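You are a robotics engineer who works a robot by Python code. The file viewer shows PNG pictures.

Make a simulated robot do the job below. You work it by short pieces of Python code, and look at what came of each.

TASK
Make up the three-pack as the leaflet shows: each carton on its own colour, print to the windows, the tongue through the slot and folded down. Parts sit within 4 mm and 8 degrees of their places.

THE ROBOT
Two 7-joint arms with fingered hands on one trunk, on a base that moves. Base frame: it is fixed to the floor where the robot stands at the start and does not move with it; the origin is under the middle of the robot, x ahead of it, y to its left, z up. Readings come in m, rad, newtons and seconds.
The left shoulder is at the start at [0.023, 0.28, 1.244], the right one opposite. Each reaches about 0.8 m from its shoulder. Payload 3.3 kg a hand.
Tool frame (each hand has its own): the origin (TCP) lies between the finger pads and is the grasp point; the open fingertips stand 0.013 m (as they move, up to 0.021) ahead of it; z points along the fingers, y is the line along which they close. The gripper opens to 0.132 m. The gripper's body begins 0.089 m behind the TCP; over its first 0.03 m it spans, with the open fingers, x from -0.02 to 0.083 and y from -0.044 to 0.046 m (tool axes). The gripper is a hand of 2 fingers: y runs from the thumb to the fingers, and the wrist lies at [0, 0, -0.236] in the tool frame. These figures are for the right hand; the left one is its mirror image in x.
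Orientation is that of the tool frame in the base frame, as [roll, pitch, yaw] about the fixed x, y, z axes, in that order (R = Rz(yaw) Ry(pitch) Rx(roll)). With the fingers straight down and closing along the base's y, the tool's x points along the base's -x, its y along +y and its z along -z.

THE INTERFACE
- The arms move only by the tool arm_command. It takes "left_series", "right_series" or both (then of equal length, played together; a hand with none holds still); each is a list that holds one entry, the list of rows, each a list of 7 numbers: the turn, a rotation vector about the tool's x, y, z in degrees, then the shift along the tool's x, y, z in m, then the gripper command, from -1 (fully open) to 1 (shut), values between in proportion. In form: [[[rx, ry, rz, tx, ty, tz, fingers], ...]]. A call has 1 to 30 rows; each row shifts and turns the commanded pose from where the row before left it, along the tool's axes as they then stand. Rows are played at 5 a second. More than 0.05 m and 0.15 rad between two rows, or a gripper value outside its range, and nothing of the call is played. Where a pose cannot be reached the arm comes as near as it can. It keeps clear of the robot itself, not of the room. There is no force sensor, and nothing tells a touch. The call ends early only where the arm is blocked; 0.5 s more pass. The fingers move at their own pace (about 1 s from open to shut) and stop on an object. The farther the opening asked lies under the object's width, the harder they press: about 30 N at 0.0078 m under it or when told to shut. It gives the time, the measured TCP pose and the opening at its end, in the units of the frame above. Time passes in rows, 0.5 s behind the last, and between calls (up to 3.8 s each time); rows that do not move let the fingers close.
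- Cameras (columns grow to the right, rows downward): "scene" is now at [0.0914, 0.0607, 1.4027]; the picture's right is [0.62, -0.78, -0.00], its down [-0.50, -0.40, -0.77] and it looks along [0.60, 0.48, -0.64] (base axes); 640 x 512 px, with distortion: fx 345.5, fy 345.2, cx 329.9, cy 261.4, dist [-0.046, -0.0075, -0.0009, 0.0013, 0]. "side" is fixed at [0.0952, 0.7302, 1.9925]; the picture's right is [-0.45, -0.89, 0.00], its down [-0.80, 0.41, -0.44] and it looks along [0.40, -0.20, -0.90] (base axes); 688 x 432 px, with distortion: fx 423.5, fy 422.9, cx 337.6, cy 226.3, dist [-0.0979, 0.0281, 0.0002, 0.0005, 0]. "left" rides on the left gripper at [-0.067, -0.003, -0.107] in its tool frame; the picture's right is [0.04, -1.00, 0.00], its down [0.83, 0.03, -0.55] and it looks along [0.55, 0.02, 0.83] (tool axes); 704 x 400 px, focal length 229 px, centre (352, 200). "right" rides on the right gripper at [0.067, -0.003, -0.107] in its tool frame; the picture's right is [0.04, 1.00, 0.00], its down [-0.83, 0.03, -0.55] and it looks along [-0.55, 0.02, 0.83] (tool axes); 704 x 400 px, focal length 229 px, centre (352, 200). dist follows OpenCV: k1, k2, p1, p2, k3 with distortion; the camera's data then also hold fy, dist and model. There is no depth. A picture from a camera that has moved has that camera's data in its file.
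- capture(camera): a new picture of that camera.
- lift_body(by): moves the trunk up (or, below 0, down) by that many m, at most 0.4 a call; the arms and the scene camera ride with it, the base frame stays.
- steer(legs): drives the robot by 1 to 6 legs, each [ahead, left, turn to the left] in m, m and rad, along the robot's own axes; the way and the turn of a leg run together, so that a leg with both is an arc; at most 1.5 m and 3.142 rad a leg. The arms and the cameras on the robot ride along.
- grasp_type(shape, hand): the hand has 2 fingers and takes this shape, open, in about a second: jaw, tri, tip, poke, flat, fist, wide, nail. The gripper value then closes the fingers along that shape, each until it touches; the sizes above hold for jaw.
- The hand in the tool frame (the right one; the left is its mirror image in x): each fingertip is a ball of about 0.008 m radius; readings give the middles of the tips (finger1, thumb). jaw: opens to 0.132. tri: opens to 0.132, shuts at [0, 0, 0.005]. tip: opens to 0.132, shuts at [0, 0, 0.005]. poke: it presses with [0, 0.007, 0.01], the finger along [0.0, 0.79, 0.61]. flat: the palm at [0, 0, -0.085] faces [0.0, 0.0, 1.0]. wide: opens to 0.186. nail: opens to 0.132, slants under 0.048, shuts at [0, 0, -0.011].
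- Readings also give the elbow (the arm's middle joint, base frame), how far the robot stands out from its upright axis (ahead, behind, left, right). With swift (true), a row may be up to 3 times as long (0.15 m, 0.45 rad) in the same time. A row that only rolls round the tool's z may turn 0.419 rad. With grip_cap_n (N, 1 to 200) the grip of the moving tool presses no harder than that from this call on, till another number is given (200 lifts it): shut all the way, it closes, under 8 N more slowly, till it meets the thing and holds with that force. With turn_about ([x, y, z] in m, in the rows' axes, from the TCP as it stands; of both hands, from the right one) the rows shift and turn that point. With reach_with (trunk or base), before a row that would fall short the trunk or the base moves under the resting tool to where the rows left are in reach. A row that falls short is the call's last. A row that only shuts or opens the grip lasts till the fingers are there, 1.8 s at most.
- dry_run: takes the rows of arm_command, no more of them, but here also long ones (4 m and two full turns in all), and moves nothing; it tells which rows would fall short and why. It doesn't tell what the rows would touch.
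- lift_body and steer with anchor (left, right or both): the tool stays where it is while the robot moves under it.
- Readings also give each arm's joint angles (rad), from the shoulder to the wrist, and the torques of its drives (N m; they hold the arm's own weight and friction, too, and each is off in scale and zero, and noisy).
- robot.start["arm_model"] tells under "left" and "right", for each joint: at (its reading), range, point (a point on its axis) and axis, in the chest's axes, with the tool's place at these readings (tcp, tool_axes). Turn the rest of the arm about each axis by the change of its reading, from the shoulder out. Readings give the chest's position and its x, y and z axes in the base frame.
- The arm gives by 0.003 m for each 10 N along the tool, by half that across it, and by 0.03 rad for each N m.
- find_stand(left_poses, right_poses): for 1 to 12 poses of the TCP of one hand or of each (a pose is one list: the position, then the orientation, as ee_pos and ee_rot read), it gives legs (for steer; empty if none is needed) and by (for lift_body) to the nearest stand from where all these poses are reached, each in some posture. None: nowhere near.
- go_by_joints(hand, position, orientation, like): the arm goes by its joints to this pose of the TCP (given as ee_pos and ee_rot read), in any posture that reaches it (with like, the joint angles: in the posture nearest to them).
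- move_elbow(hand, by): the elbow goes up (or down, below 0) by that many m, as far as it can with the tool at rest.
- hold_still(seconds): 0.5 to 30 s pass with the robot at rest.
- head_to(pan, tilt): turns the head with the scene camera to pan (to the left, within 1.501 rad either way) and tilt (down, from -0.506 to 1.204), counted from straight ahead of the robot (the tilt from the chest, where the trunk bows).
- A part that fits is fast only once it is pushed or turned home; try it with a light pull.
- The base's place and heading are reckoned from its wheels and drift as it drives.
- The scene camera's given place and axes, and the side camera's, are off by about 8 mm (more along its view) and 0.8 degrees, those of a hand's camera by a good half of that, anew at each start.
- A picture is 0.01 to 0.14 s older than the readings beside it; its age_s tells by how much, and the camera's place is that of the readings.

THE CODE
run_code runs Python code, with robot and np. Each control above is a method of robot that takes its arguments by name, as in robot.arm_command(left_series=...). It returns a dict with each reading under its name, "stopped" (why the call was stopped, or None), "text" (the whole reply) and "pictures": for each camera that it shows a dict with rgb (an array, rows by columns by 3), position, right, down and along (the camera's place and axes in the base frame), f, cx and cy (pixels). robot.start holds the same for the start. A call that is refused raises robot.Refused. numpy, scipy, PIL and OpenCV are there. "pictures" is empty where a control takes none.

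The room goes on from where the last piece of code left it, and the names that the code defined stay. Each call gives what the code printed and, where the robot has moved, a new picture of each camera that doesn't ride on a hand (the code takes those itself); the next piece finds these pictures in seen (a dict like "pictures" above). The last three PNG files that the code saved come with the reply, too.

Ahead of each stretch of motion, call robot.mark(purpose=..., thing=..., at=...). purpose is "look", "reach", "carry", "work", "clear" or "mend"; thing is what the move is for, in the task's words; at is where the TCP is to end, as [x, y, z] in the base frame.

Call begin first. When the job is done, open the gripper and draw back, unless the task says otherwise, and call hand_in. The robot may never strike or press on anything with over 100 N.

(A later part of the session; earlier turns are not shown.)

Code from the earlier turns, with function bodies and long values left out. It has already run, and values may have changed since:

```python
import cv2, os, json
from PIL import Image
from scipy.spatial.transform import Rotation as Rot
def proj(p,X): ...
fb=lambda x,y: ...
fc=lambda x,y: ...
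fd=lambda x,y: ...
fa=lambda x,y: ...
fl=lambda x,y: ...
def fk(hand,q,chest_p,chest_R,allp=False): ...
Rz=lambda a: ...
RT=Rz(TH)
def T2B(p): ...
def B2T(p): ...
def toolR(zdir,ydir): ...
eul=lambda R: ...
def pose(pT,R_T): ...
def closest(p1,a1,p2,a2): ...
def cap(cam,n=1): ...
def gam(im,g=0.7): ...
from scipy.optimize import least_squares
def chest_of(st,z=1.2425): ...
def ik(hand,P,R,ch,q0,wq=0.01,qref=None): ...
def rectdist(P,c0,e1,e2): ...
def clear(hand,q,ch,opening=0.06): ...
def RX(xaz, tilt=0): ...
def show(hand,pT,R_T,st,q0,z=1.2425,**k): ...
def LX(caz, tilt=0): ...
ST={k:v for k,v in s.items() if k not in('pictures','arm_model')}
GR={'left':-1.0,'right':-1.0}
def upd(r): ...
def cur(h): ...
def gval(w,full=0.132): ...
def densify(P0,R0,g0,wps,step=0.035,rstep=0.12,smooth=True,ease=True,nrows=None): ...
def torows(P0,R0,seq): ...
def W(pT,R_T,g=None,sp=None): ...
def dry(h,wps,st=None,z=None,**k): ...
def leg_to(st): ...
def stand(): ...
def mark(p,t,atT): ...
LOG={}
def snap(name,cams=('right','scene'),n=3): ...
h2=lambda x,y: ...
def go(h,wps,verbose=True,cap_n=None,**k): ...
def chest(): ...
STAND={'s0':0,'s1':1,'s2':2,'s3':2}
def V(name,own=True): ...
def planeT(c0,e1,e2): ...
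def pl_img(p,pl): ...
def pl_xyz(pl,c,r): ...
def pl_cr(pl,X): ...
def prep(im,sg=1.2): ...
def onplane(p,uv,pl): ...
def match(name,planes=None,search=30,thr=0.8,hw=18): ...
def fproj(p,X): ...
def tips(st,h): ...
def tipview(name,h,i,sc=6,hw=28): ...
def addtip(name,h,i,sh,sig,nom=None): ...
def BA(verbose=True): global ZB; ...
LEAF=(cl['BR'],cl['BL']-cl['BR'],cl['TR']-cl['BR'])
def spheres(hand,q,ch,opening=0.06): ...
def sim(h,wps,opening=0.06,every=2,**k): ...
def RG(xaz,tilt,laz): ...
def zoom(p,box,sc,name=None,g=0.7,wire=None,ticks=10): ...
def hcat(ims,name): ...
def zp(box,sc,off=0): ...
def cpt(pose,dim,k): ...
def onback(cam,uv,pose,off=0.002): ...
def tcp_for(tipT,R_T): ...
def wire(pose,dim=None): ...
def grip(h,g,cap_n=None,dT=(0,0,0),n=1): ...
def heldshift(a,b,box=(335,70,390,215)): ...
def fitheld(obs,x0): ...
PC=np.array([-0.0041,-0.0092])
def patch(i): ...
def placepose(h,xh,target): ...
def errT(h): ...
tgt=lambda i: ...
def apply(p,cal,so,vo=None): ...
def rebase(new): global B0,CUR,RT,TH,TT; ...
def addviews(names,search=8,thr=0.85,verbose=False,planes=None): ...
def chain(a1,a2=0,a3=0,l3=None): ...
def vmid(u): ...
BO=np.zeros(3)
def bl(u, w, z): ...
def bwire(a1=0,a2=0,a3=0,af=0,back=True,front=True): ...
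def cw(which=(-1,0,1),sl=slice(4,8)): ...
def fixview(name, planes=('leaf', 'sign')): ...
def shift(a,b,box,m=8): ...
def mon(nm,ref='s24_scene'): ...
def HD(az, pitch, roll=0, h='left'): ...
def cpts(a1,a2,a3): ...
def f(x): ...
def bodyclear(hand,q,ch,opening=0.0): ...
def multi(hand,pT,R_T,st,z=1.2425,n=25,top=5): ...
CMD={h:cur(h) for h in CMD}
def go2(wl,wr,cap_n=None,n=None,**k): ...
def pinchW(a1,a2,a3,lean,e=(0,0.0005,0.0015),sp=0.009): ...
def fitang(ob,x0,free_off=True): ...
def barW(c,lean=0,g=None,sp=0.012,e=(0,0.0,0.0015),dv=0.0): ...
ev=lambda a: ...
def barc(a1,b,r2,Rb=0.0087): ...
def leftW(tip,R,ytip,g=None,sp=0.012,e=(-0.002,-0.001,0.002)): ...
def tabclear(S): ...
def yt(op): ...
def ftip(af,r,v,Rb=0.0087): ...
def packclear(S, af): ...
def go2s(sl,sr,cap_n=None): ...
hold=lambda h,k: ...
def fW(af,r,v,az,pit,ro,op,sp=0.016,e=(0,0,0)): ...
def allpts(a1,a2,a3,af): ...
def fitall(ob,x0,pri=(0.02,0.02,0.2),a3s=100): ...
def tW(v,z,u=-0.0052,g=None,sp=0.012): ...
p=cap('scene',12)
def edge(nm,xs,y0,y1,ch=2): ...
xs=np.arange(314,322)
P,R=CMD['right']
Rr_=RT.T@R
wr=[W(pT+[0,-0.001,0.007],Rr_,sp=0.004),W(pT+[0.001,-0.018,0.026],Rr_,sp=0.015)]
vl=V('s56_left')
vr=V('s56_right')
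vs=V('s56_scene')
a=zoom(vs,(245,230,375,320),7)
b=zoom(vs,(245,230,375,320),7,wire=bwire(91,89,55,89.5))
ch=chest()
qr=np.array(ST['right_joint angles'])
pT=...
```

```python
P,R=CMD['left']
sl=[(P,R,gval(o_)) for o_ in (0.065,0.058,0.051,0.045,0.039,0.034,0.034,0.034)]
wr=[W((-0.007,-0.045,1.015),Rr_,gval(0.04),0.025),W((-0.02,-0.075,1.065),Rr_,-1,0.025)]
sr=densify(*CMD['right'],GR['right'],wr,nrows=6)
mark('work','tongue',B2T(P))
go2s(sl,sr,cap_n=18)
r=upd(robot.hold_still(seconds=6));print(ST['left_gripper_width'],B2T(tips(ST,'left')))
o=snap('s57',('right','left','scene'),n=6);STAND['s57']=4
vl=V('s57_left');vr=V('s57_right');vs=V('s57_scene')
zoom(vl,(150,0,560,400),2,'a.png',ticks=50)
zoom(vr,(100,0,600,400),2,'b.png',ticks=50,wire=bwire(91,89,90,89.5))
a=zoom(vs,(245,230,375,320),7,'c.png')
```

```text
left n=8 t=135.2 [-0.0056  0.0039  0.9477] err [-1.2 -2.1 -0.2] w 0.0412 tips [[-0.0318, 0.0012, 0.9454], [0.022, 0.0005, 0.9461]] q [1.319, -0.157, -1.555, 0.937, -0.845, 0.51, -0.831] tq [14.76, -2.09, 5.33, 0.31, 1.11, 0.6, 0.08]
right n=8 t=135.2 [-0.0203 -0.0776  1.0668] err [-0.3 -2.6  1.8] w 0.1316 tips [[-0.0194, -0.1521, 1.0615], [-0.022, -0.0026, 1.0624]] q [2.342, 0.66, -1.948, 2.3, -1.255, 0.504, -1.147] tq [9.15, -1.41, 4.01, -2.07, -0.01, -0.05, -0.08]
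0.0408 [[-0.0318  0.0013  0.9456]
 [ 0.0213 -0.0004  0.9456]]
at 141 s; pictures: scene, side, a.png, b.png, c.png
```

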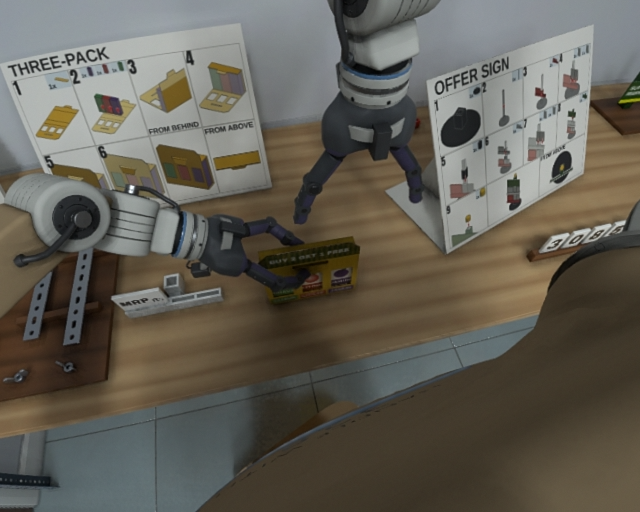

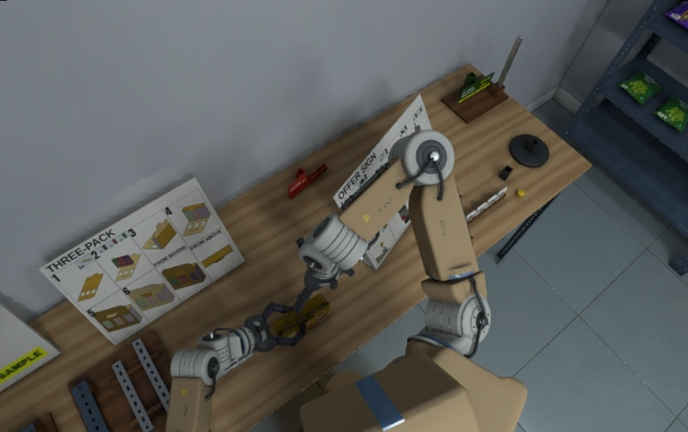

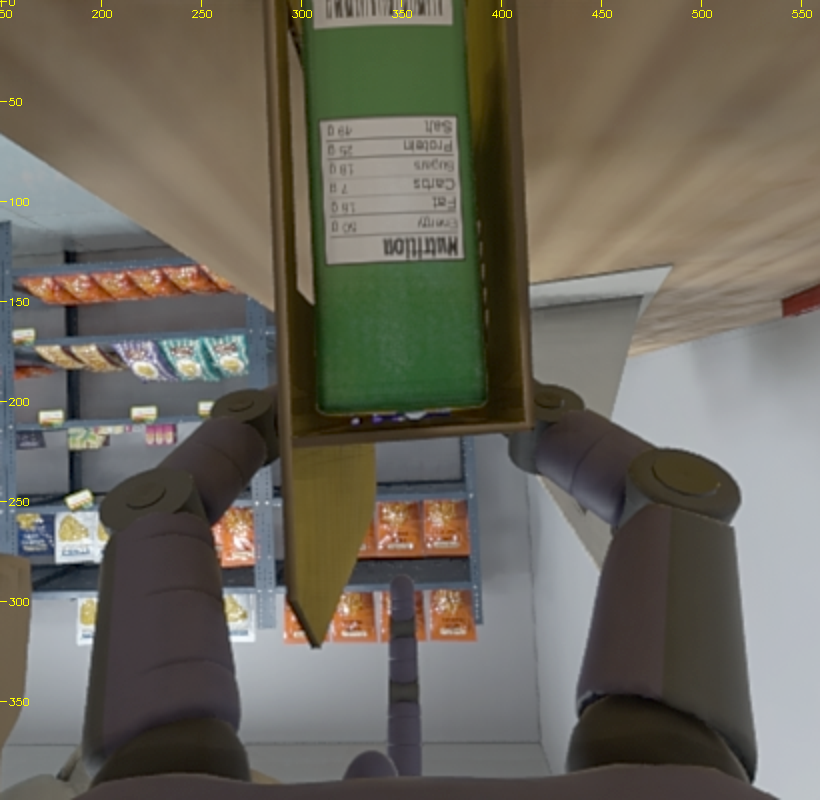

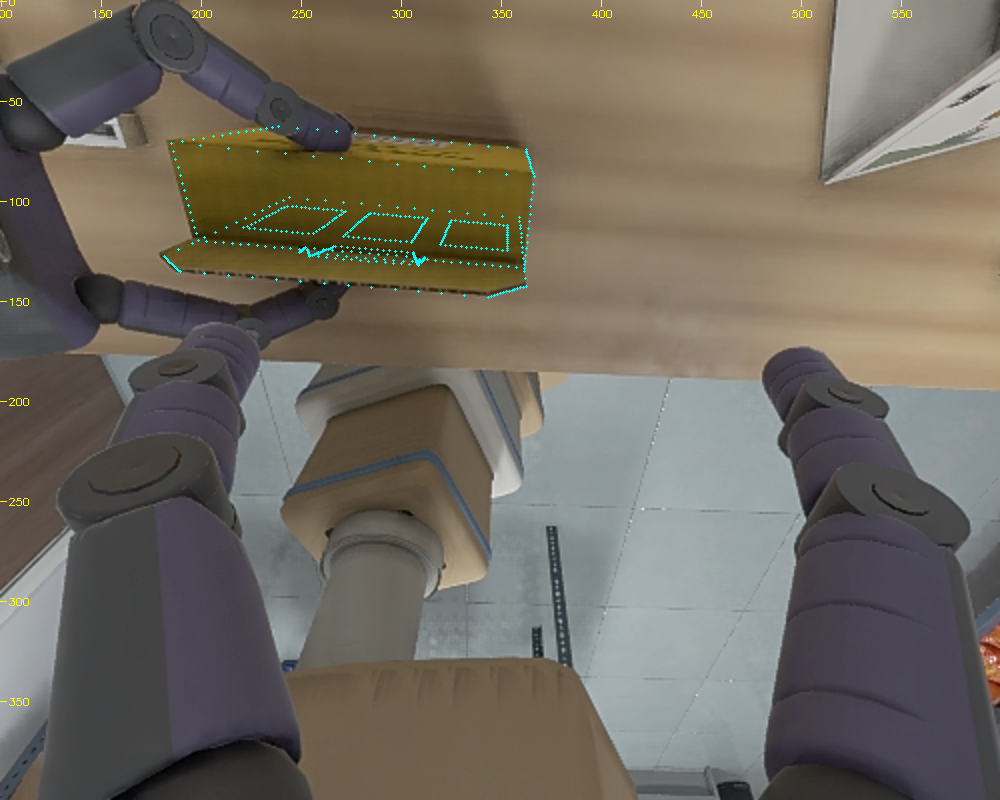

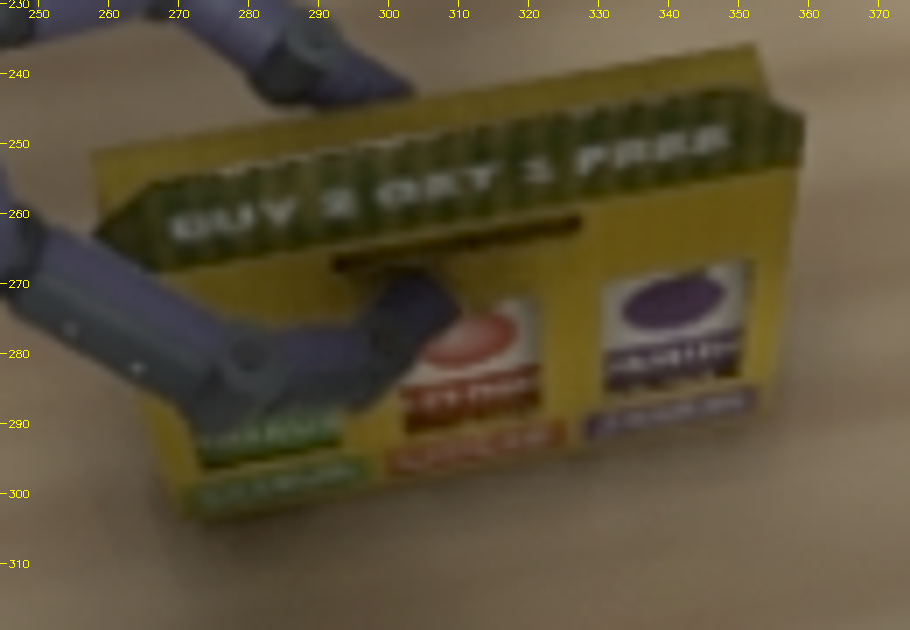

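```python
P,R=CMD['left']
sl=[(P,R,gval(o_)) for o_ in (0.045,0.054,0.066,0.08)]
mark('clear','tongue',B2T(P))
rows=torows(P,R,sl);r=upd(robot.arm_command(left_series=[rows]));GR['left']=sl[-1][2];print(r['stopped'],ST['left_gripper_width'])
o=snap('s58',('right','left','scene'),n=8);STAND['s58']=4
vl=V('s58_left');vr=V('s58_right');vs=V('s58_scene')
for nm in('s55b_scene','s56_scene','s58_scene'):
    im=LOG[nm]['rgb'].astype(float);print(nm,edge(nm,xs,268,281).round(1),(im[267:271,318:323].mean()/im[262:266,333:345].mean()).round(3))
ims=[zoom(V(n),(285,255,340,290),11,g=0.55,ticks=5) for n in('s56_scene','s58_scene')]
hcat(ims,'a.png')
zoom(vl,(150,0,560,400),2,'b.png',ticks=50)
```

```text
None 0.0781
s55b_scene [277.1 277.2 279.  279.1 278.4 277.2 276.3 276.3] 0.691
s56_scene [277.4 277.  278.9 279.1 278.4 277.  276.4 276.3] 0.696
s58_scene [276.6 276.7 279.  279.  278.3 276.6 275.8 275.9] 0.669
at 143 s; pictures: scene, side, a.png, b.png
```

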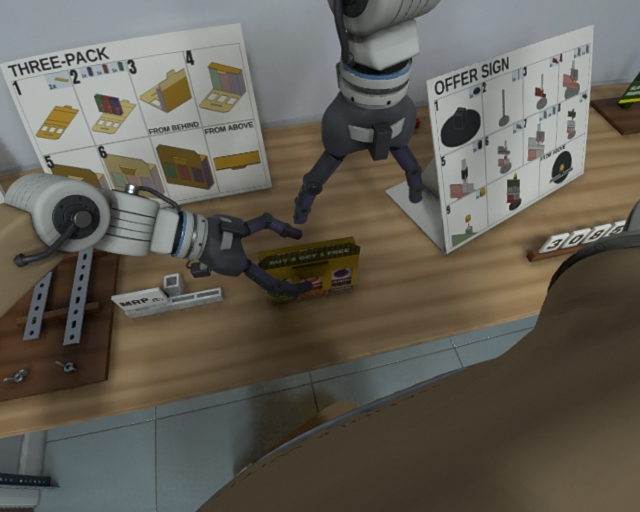

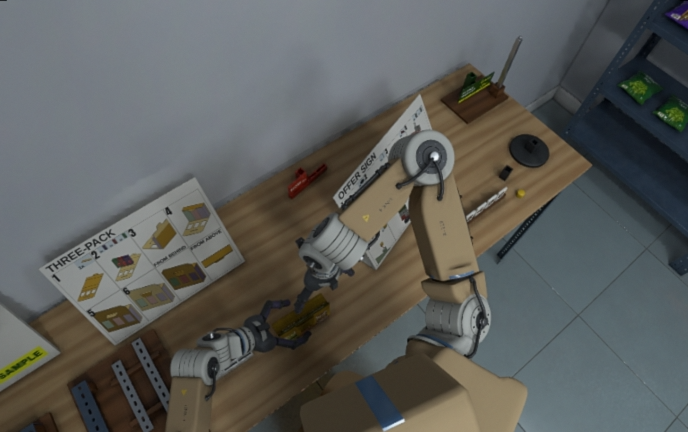

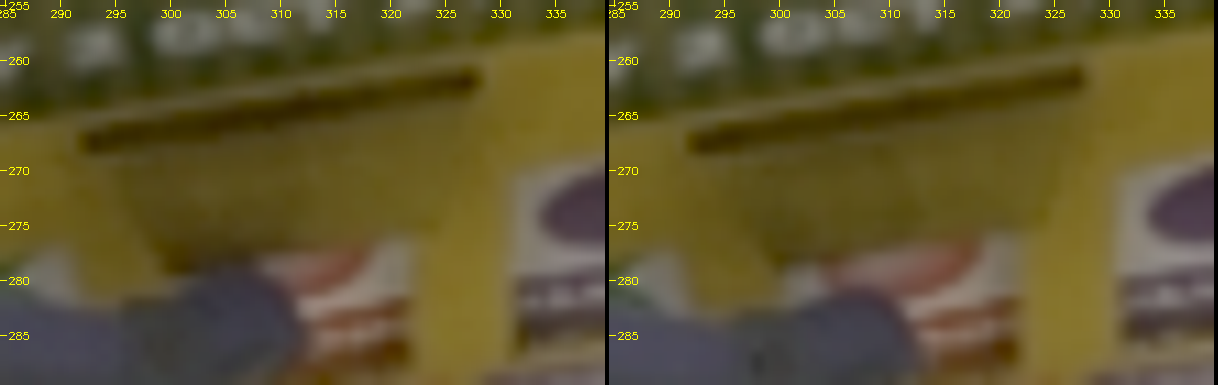

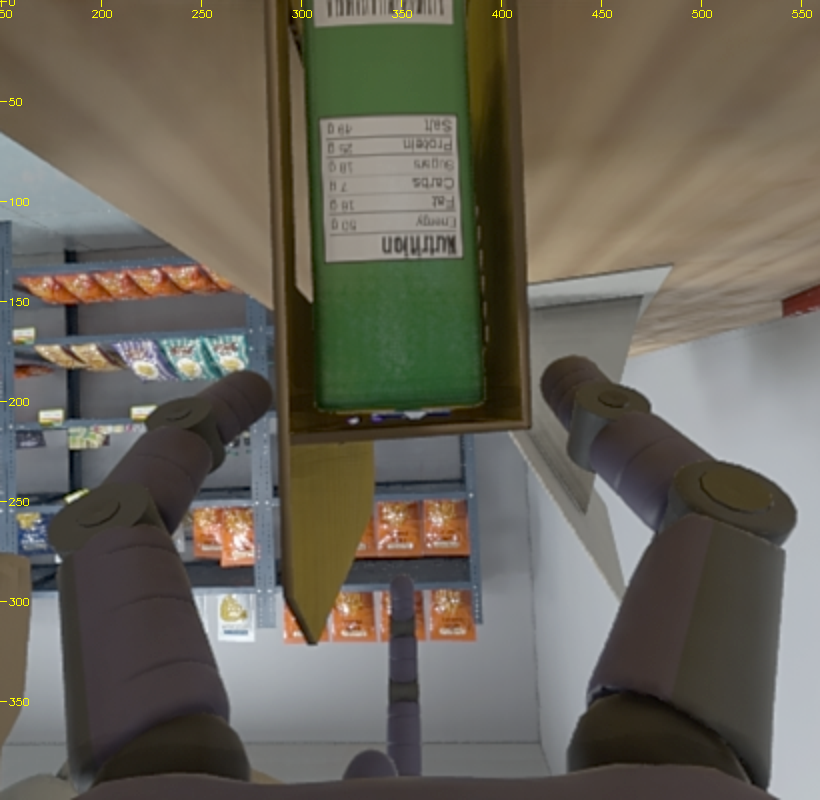

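```python
O,A,Bv=LEAF
def rectify(nm,a0,a1,b0,b1,res=0.0002):
    v=V(nm);la,lb=np.linalg.norm(A),np.linalg.norm(Bv)
    aa=np.arange(a1,a0,-res);bb=np.arange(b1,b0,-res)
    X=O+aa[None,:,None]*A/la+bb[:,None,None]*Bv/lb
    Xb=np.array([T2B(p) for p in X[[0,0,-1,-1],[0,-1,0,-1]]])
    Xb=Xb[0]+np.linspace(0,1,len(aa))[None,:,None]*(Xb[1]-Xb[0])+np.linspace(0,1,len(bb))[:,None,None]*(Xb[2]-Xb[0])
    uv=proj(v,Xb.reshape(-1,3)).reshape(len(bb),len(aa),2).astype('f4')
    sc=np.linalg.norm(uv[0,0]-uv[-1,0])/(b1-b0)/1000
    return cv2.remap(gam(v['rgb'],0.8),uv[...,0],uv[...,1],cv2.INTER_CUBIC),sc,uv
best=[]
for nm in LOG:
    sn,c=nm.split('_')
    if c=='side' or sn not in STAND: continue
    try:
        v=V(nm);X=T2B(O+0.06*A/np.linalg.norm(A)+0.065*Bv/np.linalg.norm(Bv))
        if (X-v['position'])@v['along']<0.05: continue
        q=proj(v,np.array([X,X+RT@(0.01*Bv/np.linalg.norm(Bv))]));h,w=v['rgb'].shape[:2]
        if 10<q[0,0]<w-10 and 10<q[0,1]<h-10: best.append((np.linalg.norm(q[1]-q[0]),nm,q[0].round()))
    except Exception as ex: pass
best.sort(key=lambda t:-t[0]);print(best[:12])
ims=[rectify(b[1],0.0,0.32,0.01,0.12,0.0004)[0] for b in best[:8]]
Image.fromarray(np.vstack([np.hstack(ims[i:i+2]) for i in range(0,8,2)])).save('a.png')
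```

```text
[(np.float64(22.708354654790163), 's22_right', array([ 13., 214.])), (np.float64(18.28229035843788), 's10_right', array([ 20., 224.])), (np.float64(17.952246877856854), 's9_right', array([ 23., 220.])), (np.float64(15.858165894201132), 's15_right', array([ 70., 255.])), (np.float64(15.839632014408696), 's13_right', array([ 72., 277.])), (np.float64(15.38483455328674), 's14_right', array([ 76., 253.])), (np.float64(14.132271861206101), 's41_right', array([263.,  14.])), (np.float64(14.132271861206101), 's42_right', array([263.,  14.])), (np.float64(13.977280027943461), 's40_right', array([264.,  17.])), (np.float64(13.605967586932477), 's8_right', array([ 76., 185.])), (np.float64(13.396516259268992), 's16_right', array([124., 163.])), (np.float64(13.395223034822845), 's17_right', array([124., 166.]))]
at 143 s; pictures: a.png
```

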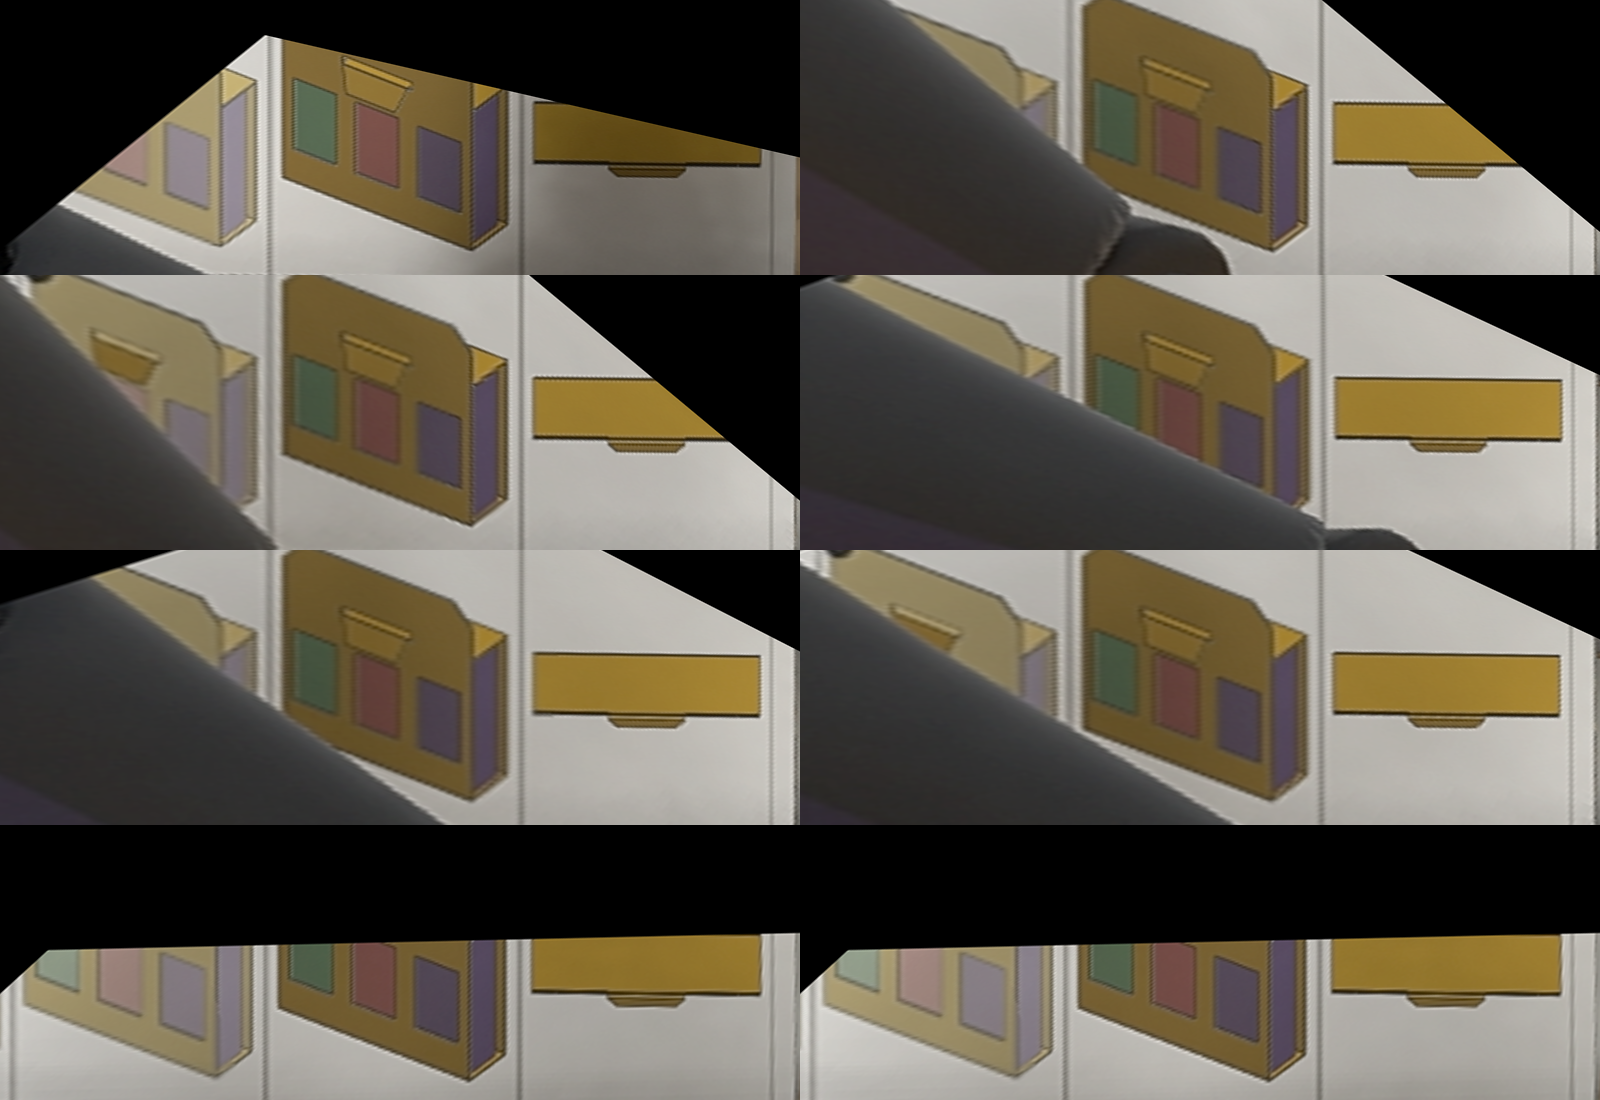

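```python
wl=[W((-0.010,0.035,0.956),HD(-87,35,0),gval(0.11),0.025),W((-0.024,0.085,0.972),HD(-79,35,0),-1,0.025)]
mark('clear','tongue',B2T(wl[-1][0]));go('left',wl)
o=snap('s59',('right','left','scene','side'),n=8);STAND['s59']=4
vl=V('s59_left');vr=V('s59_right');vs=V('s59_scene');print(B2T(vl['position']))
zoom(vl,(240,20,440,260),5,'a.png',ticks=20,g=0.55)
zoom(vs,(245,225,375,315),9,'b.png')
```

```text
left n=5 t=145.0 T [-0.0267  0.0851  0.9734] err [-2.7  0.1  1.4] rot [ 0.16 -0.26  0.09] w 0.1316 q [1.225, 0.25, -1.36, 1.522, -0.862, 0.182, -0.604] elbow [-0.243  0.448  1.147] chest [0.0059, 0.6665, 1.2432]
[-0.0485  0.2162  0.9768]
at 145 s; pictures: scene, side, a.png, b.png
```

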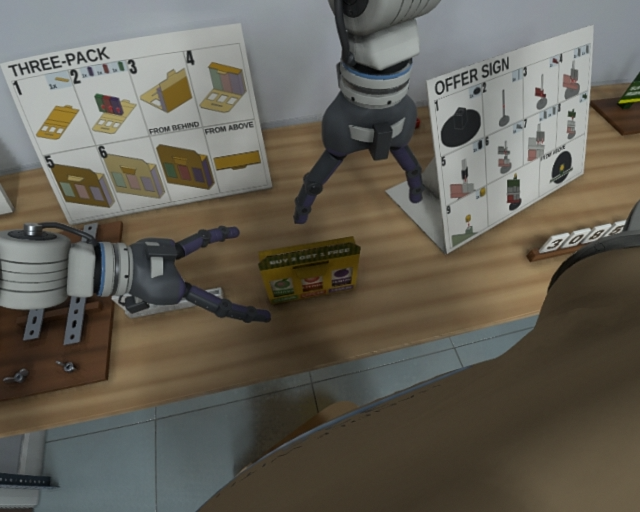

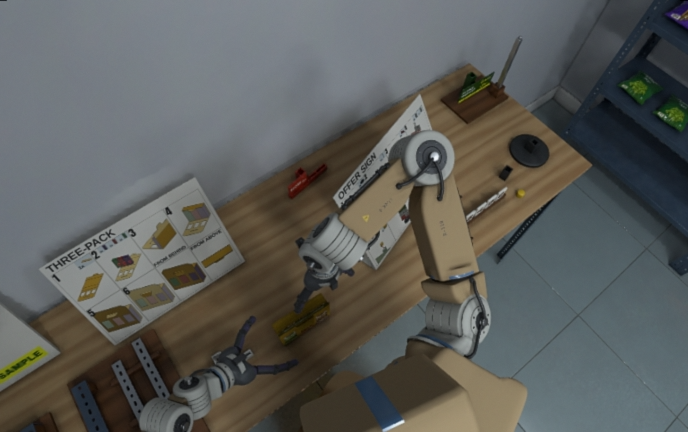

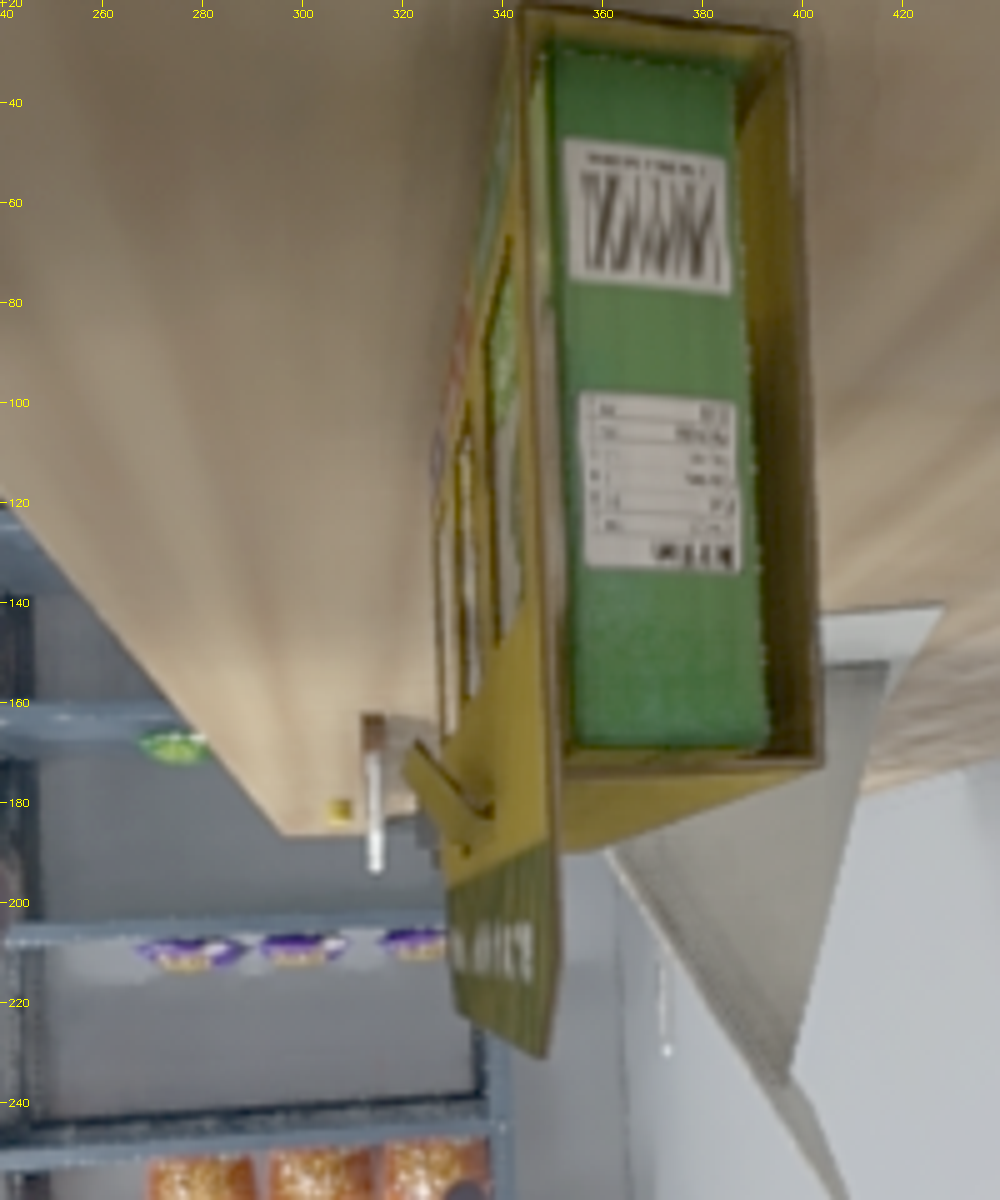

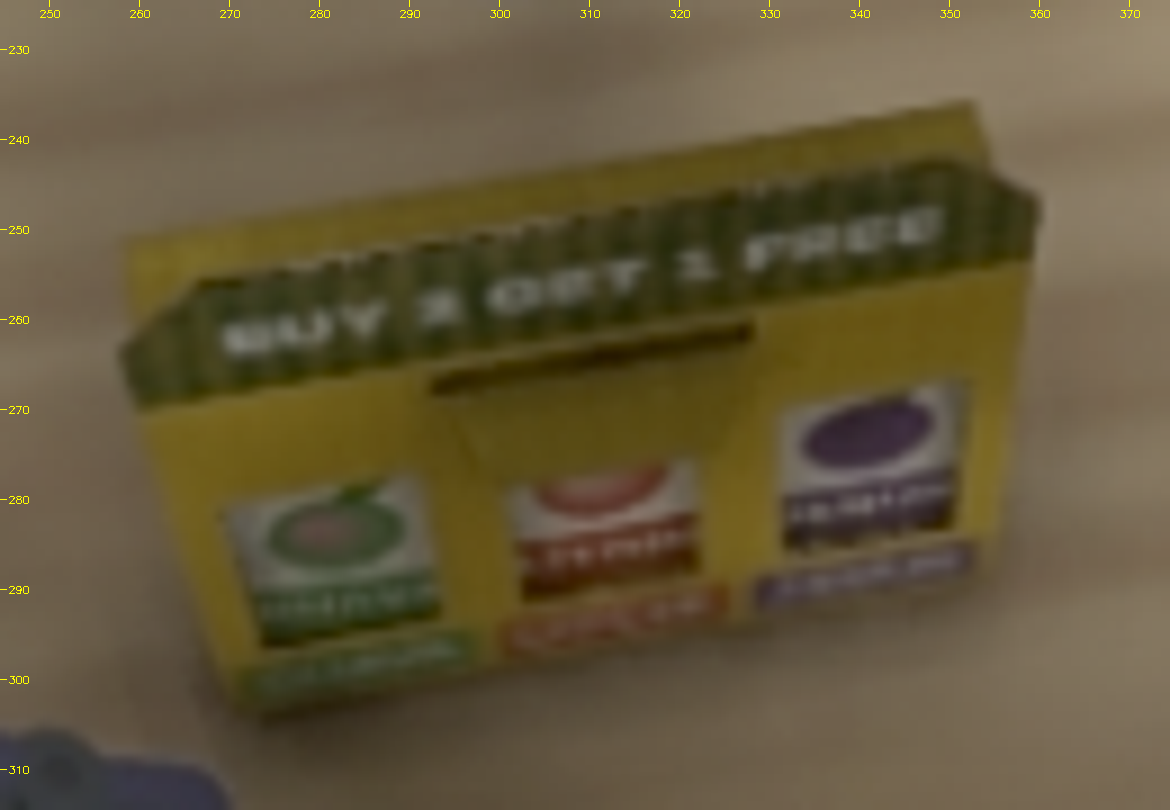

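```python
zoom(vl,(312,158,352,196),26,'a.png',ticks=5,g=0.55)
zl=zp((240,20,440,260),5)
# refine the left view on the pack's own end corners, then read the tongue
obs={'fL':zl(517,8),'gL':zl(790,37),'hL':zl(820,764),'cL':zl(556,940),'eL':zl(543,1057),'eR':zl(457,1013)}
zs=zp((245,225,375,315),9)
ob=[(vs,'hL',zs(120,238)),(vs,'hR',zs(973,100)),(vs,'cL',zs(118,348)),(vs,'cR',zs(1043,197)),(vs,'eL',zs(197,284)),(vs,'fL',zs(240,714))]
ob+=[(vr,k,proj(vr,allpts(91,89,60,89.5)[k])[0]) for k in ()]
x2=fitall(ob,[91,89,60,89.5],pri=(0.002,0.002,0.02),a3s=1)
C=allpts(90.7,89,60,89.5)
def vadj(x_):
    q=dict(vl);Rm=np.array([vl['right'],vl['down'],vl['along']]).T@Rot.from_rotvec(x_[3:]).as_matrix();q['position']=vl['position']+x_[:3];q['right'],q['down'],q['along']=Rm.T;return q
r=least_squares(lambda x_:np.r_[np.concatenate([proj(vadj(x_),C[k])[0]-uv for k,uv in obs.items()])/0.4,x_/np.array([.003]*3+[.01]*3)],np.zeros(6),x_scale=0.001)
print(r.x,r.fun.round(1));vl2=vadj(r.x)
for a3 in(45,50,55,60,65,70,75):
    c=cpts(90.7,89,a3);print(a3,[proj(vl2,c[k])[0].round(1).tolist() for k in('kL','tL','tR')])
zoom(vl2,(300,10,420,240),5,'b.png',ticks=20,g=0.55,wire=bwire(90.7,89,55,89.5)+cw((1,),slice(0,12)))
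```

```text
angles [  90.1 -744.9   60.    90. ] off [-0.8  1.3  0.2] res [ 0.5  0.  -0.2 -0.   0.2  0.4 -0.7  0.2  0.7 -0.4 -0.3 -0.4 -0.4  0.6  0.2  0. ]
[ 0.0012 -0.0029  0.0032  0.0061 -0.0025  0.0022] [ 1.1 -0.2 -0.7  0.6  0.3 -2.7  0.3  3.8 -1.1 -1.3  0.1 -0.6  0.4 -1.   1.1  0.6 -0.2  0.2]
45 [[336.6, 181.5], [319.7, 167.4], [317.7, 173.9]]
50 [[336.6, 181.5], [321.0, 166.1], [318.8, 172.8]]
55 [[336.6, 181.5], [322.5, 164.9], [320.0, 171.8]]
60 [[336.6, 181.5], [324.0, 163.9], [321.4, 170.9]]
65 [[336.6, 181.5], [325.7, 163.0], [322.7, 170.1]]
70 [[336.6, 181.5], [327.4, 162.3], [324.2, 169.5]]
75 [[336.6, 181.5], [329.1, 161.7], [325.7, 169.0]]
at 145 s; pictures: a.png, b.png
```

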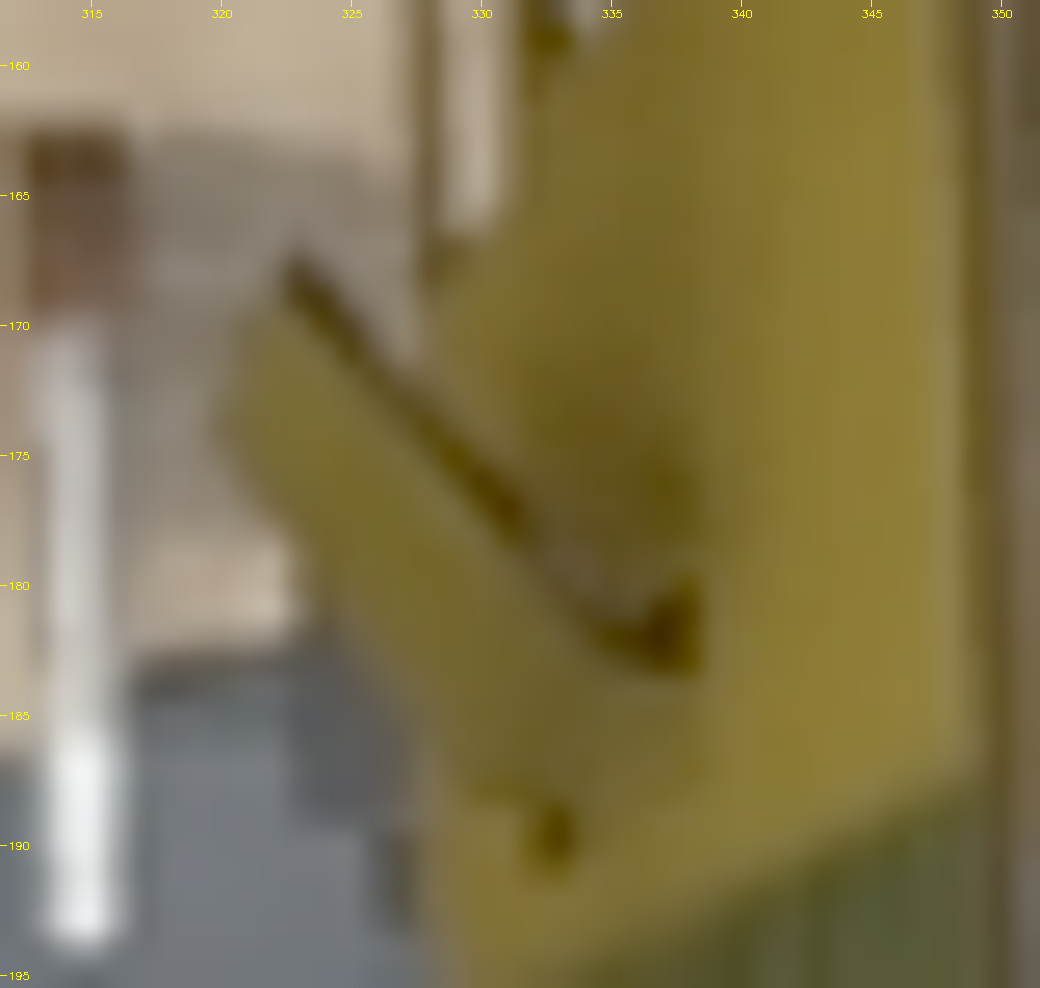

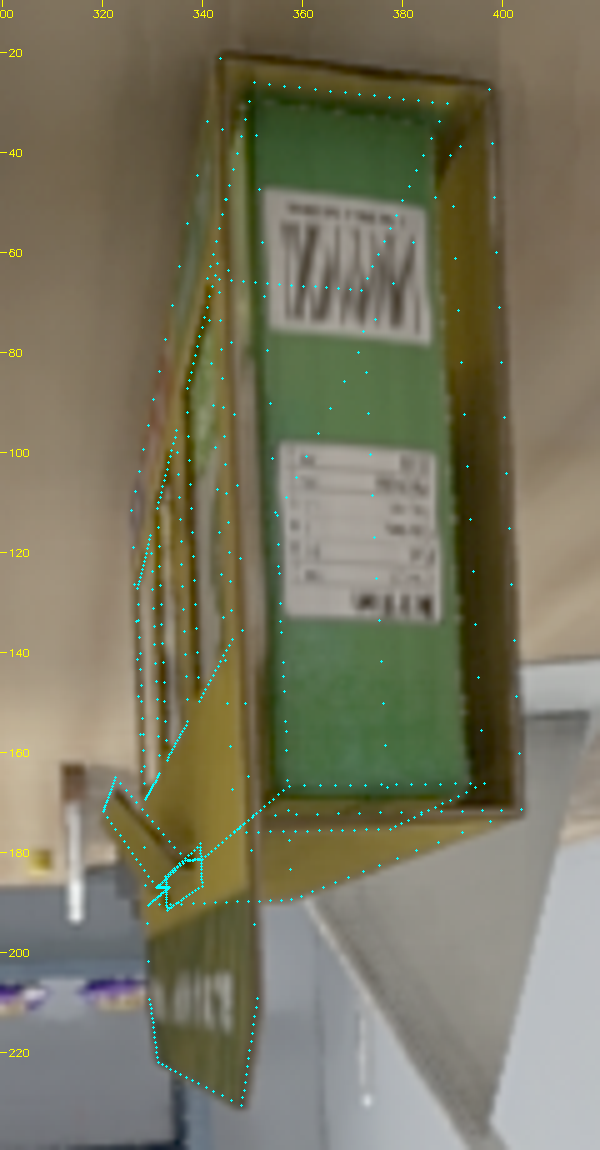

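```python
for nm in LOG:
    if nm.endswith('_right') and 'st' in LOG[nm]:
        s=LOG[nm]['st']
        if 0.024<s['right_gripper_width']<0.05:
            t=np.array(s['right_fingertips']);print(nm,s['right_shape'],s['right_gripper_width'],round(t[0,1]-t[1,1],4),t[:,2])
for nm in('s53_left','s54_left','s55_left','s57_left'):
    s=LOG[nm]['st'];t=np.array(s['left_fingertips']);print(nm,s['left_gripper_width'],round(t[0,1]-t[1,1],4),t[:,2])
def enh(nm,box,sc=16,lo=45,hi=115):
    x0,y0,x1,y1=box;im=LOG[nm]['rgb'][y0:y1,x0:x1].astype('f4');g=im[...,:2].mean(2);g=g/np.median(g[8:14,-8:-2])*100
    return cv2.resize(np.clip((g-lo)/(hi-lo)*255,0,255).astype('u1'),None,fx=sc,fy=sc,interpolation=cv2.INTER_CUBIC)[...,None].repeat(3,2)
B_=(298,255,342,283)
Image.fromarray(np.vstack([np.hstack([enh('s54_scene',B_),enh('s57_scene',B_)]),np.hstack([enh('s51_scene',B_),enh('s59_scene',B_)])])).save('a.png')
```

```text
s5_right jaw 0.0465 0.0644 [0.006 0.005]
s6_right jaw 0.0317 0.0494 [0.0045 0.0053]
s7_right jaw 0.0272 0.0449 [0.0045 0.004 ]
s8_right jaw 0.027 0.0449 [0.0045 0.004 ]
s9_right jaw 0.027 0.0449 [0.0045 0.004 ]
s12_right jaw 0.0292 0.044 [0.0054 0.004 ]
s13_right jaw 0.028 0.0402 [0.0043 0.0042]
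s14_right jaw 0.028 0.0402 [0.0043 0.0042]
s20_right jaw 0.0305 0.0455 [0.0054 0.004 ]
s21_right jaw 0.0283 0.0411 [0.0042 0.0044]
s22_right jaw 0.0283 0.0411 [0.0042 0.0044]
s25_right nail 0.047 0.0623 [-0.0114 -0.0087]
s26_right nail 0.0481 0.0635 [-0.0113 -0.0116]
s27_right nail 0.0481 0.0635 [-0.0113 -0.0116]
s28_right nail 0.0482 0.0635 [-0.0113 -0.0119]
s29_right nail 0.041 0.0574 [-0.0119 -0.0119]
s30_right nail 0.04 0.0563 [-0.0105 -0.0116]
s31_right nail 0.0391 0.0563 [-0.0105 -0.0116]
s35_right nail 0.0482 0.0619 [-0.0111 -0.0117]
s36_right nail 0.0486 0.0625 [-0.0116 -0.0111]
s37_right nail 0.0396 0.0557 [-0.0122 -0.0119]
s38_right nail 0.0384 0.0545 [-0.0116 -0.0106]
s39_right nail 0.0377 0.0545 [-0.0116 -0.0106]
s40_right nail 0.0376 0.0545 [-0.0116 -0.0106]
s41_right nail 0.0486 0.0631 [-0.0106 -0.0123]
s42_right nail 0.0486 0.0631 [-0.0106 -0.0123]
s53_left 0.0578 0.0743 [0.0053 0.0046]
s54_left 0.0386 0.0536 [0.0053 0.0044]
s55_left 0.0719 0.0886 [0.0057 0.0046]
s57_left 0.0408 0.0531 [0.0037 0.0043]
at 145 s; pictures: a.png
```

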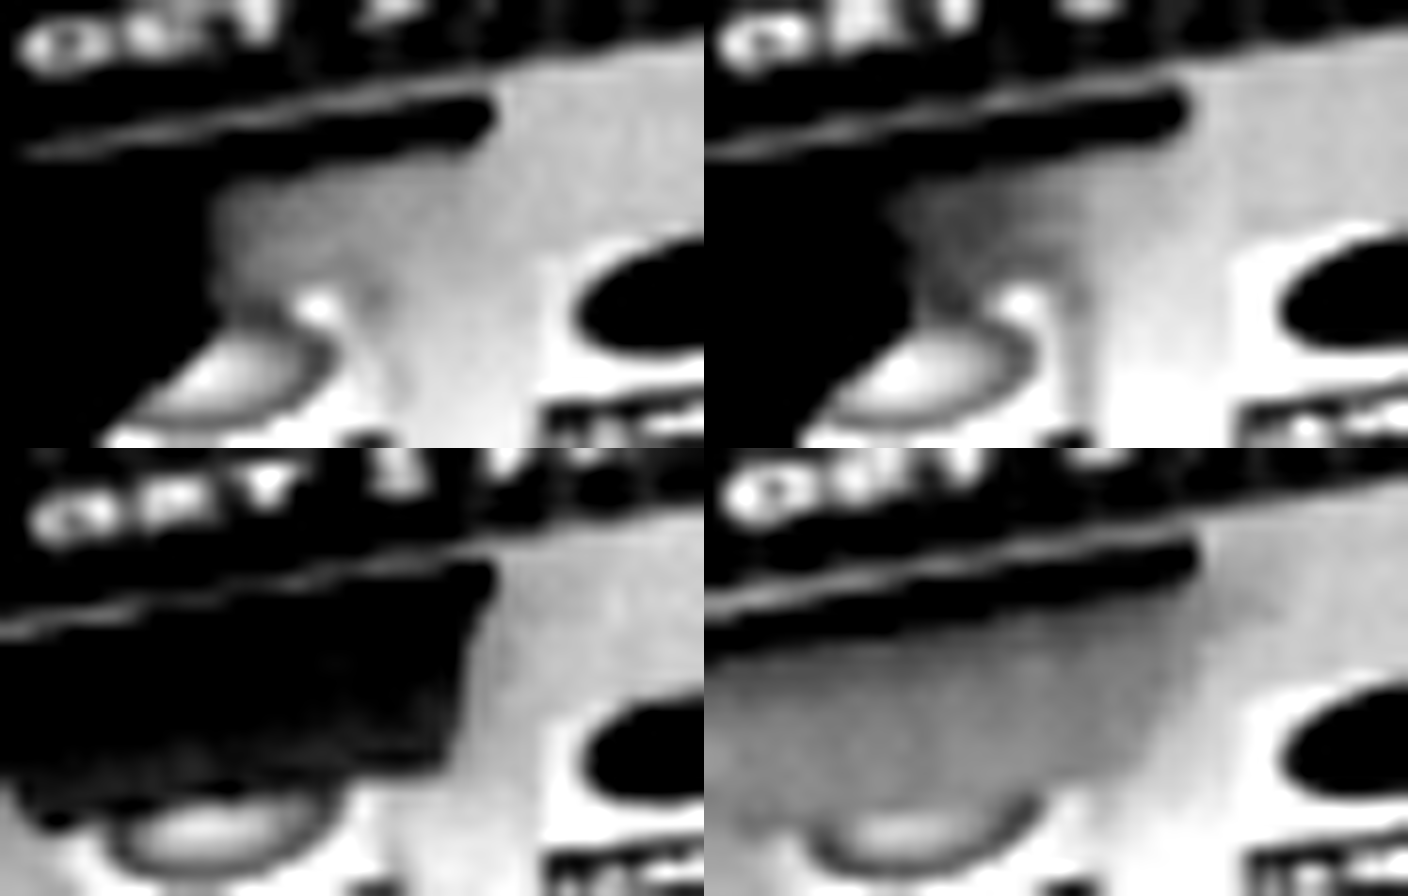

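```python
Bnow=BO+x2[4:];Bold=np.array([-0.004,-0.0003,0.])
def face(nm,Bo,du=0.0,res=0.00025):
    b0=BO.copy();BO[:]=Bo;v=V(nm)
    ws=np.arange(0.08,-0.08,-res);zs_=np.arange(0.955,0.853,-res);u=PC[0]-0.0142+du
    c=np.array([bl(u,ws[0],zs_[0]),bl(u,ws[-1],zs_[0]),bl(u,ws[0],zs_[-1])]);BO[:]=b0
    X=c[0]+np.linspace(0,1,len(ws))[None,:,None]*(c[1]-c[0])+np.linspace(0,1,len(zs_))[:,None,None]*(c[2]-c[0])
    uv=proj(v,X.reshape(-1,3)).reshape(len(zs_),len(ws),2).astype('f4')
    return cv2.remap(gam(v['rgb'],0.6),uv[...,0],uv[...,1],cv2.INTER_CUBIC)
f0=face('s46_scene',Bold);f1=face('s48_scene',Bold);f2=face('s59_scene',Bnow);f3=face('s33_scene',Bold)
for f in(f1,f2,f3):
    for w in(-0.0485,0,0.0485):
        c=int((0.08-w)/0.00025);f[:,c]=(0,255,255)
Image.fromarray(np.vstack([f3,f1,f2])).save('a.png')
g=lambda f:np.log(f.astype('f4')+20)
f1=face('s48_scene',Bold);f2=face('s59_scene',Bnow)
for nme,w in(('green',0.0485),('red',0),('purple',-0.0485)):
    c=int((0.08-w)/0.00025);y0,y1=(215,300) if nme=='red' else (170,300)
    t=g(f2[y0:y1,c-42:c+42]);M=cv2.matchTemplate(g(f1[y0-40:y1+40,c-70:c+70]),t,cv2.TM_CCOEFF_NORMED);j,i=np.unravel_index(M.argmax(),M.shape)
    print(nme,'dv mm',(i-28)*0.25,'dz mm',(j-40)*0.25,M.max().round(2))
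print(PC,Bnow)
```

```text
green dv mm 0.25 dz mm 0.25 0.96
red dv mm 0.25 dz mm 0.5 0.96
purple dv mm 0.5 dz mm 1.0 0.99
[-0.0041 -0.0092] [-0.0012  0.0001 -0.0353]
at 145 s; pictures: a.png
```

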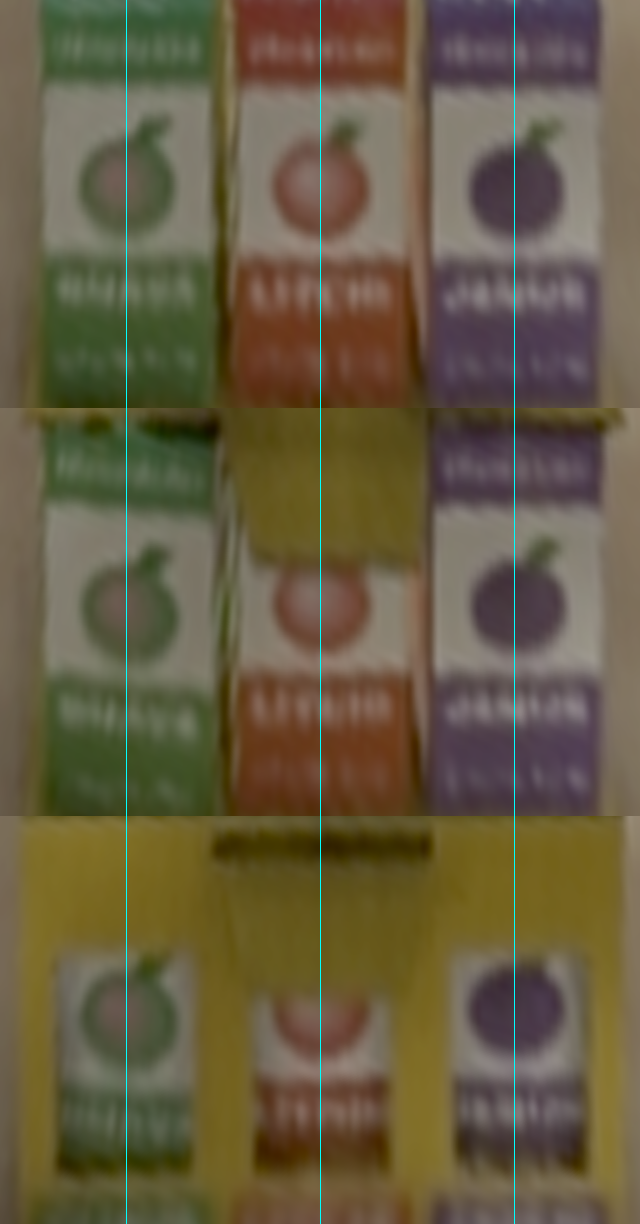

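```python
wl=[W((-0.055,0.17,1.035),HD(-72,35,0),-1)];wr=[W((-0.025,-0.095,1.12),Rr_,-1)]
sl=densify(*CMD['left'],GR['left'],wl,nrows=5);sr=densify(*CMD['right'],GR['right'],wr,nrows=5)
ch=chest()
for h,w in(('left',wl),('right',wr)):
    q,ep,er=ik(h,w[0][0],w[0][1],ch,np.array(ST[h+'_joint angles']));print(h,q.round(2),ep,clear(h,q,ch,0.13),bodyclear(h,q,ch,0.13))
t=robot.dry_run(left_series=[torows(*CMD['left'],sl)],right_series=[torows(*CMD['right'],sr)])['text'].split('\n')[0];print(t)
if t.startswith('every row'):
    mark('clear','three-pack',B2T(wl[0][0]));go2s(sl,sr)
    o=snap('s60',('left','scene','side'),n=6);STAND['s60']=4
    vs=V('s60_scene');print(edge('s60_scene',xs,268,281).round(1),shift(LOG['s59_scene'],LOG['s60_scene'],(262,245,356,298)))
    zoom(vs,(235,215,385,320),7,'a.png');zoom(V('s60_left'),(240,10,470,220),4,'b.png',ticks=0)
```

```text
left [ 1.28  0.58 -1.22  1.85 -0.93  0.2  -0.4 ] 1.2551043274204989e-05 {'sign': (0.424, 24), 'leaf': (0.277, 24), 'wall': (0.436, 24)} (0.111, 3)
right [ 2.49  0.7  -1.91  2.26 -1.35  0.69 -1.24] 6.038492051468951e-06 {'sign': (0.155, 29), 'leaf': (0.361, 24), 'wall': (0.397, 23)} (0.12, 11)
every row is in reach
left n=5 t=147.2 [-0.0569  0.1682  1.035 ] err [-1.9 -1.8  0. ] w 0.1317 tips [[-0.1259, 0.1416, 1.032], [0.0147, 0.1875, 1.0322]] q [1.265, 0.571, -1.204, 1.874, -0.944, 0.178, -0.389] tq [13.44, 0.38, 5.86, 0.52, 1.15, 0.03, 0.02]
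right n=5 t=147.2 [-0.0266 -0.0964  1.1203] err [-1.6 -1.4  0.3] w 0.1318 tips [[-0.0258, -0.171, 1.115], [-0.0271, -0.0218, 1.1164]] q [2.555, 0.702, -1.977, 2.276, -1.292, 0.707, -1.232] tq [7.92, -2.46, 3.65, -2.79, -0.02, -0.02, -0.07]
[276.1 279.2 279.4 279.  278.3 277.4 275.6 275.5] (0.06, -0.31, 0.98)
at 147 s; pictures: scene, side, a.png, b.png
```

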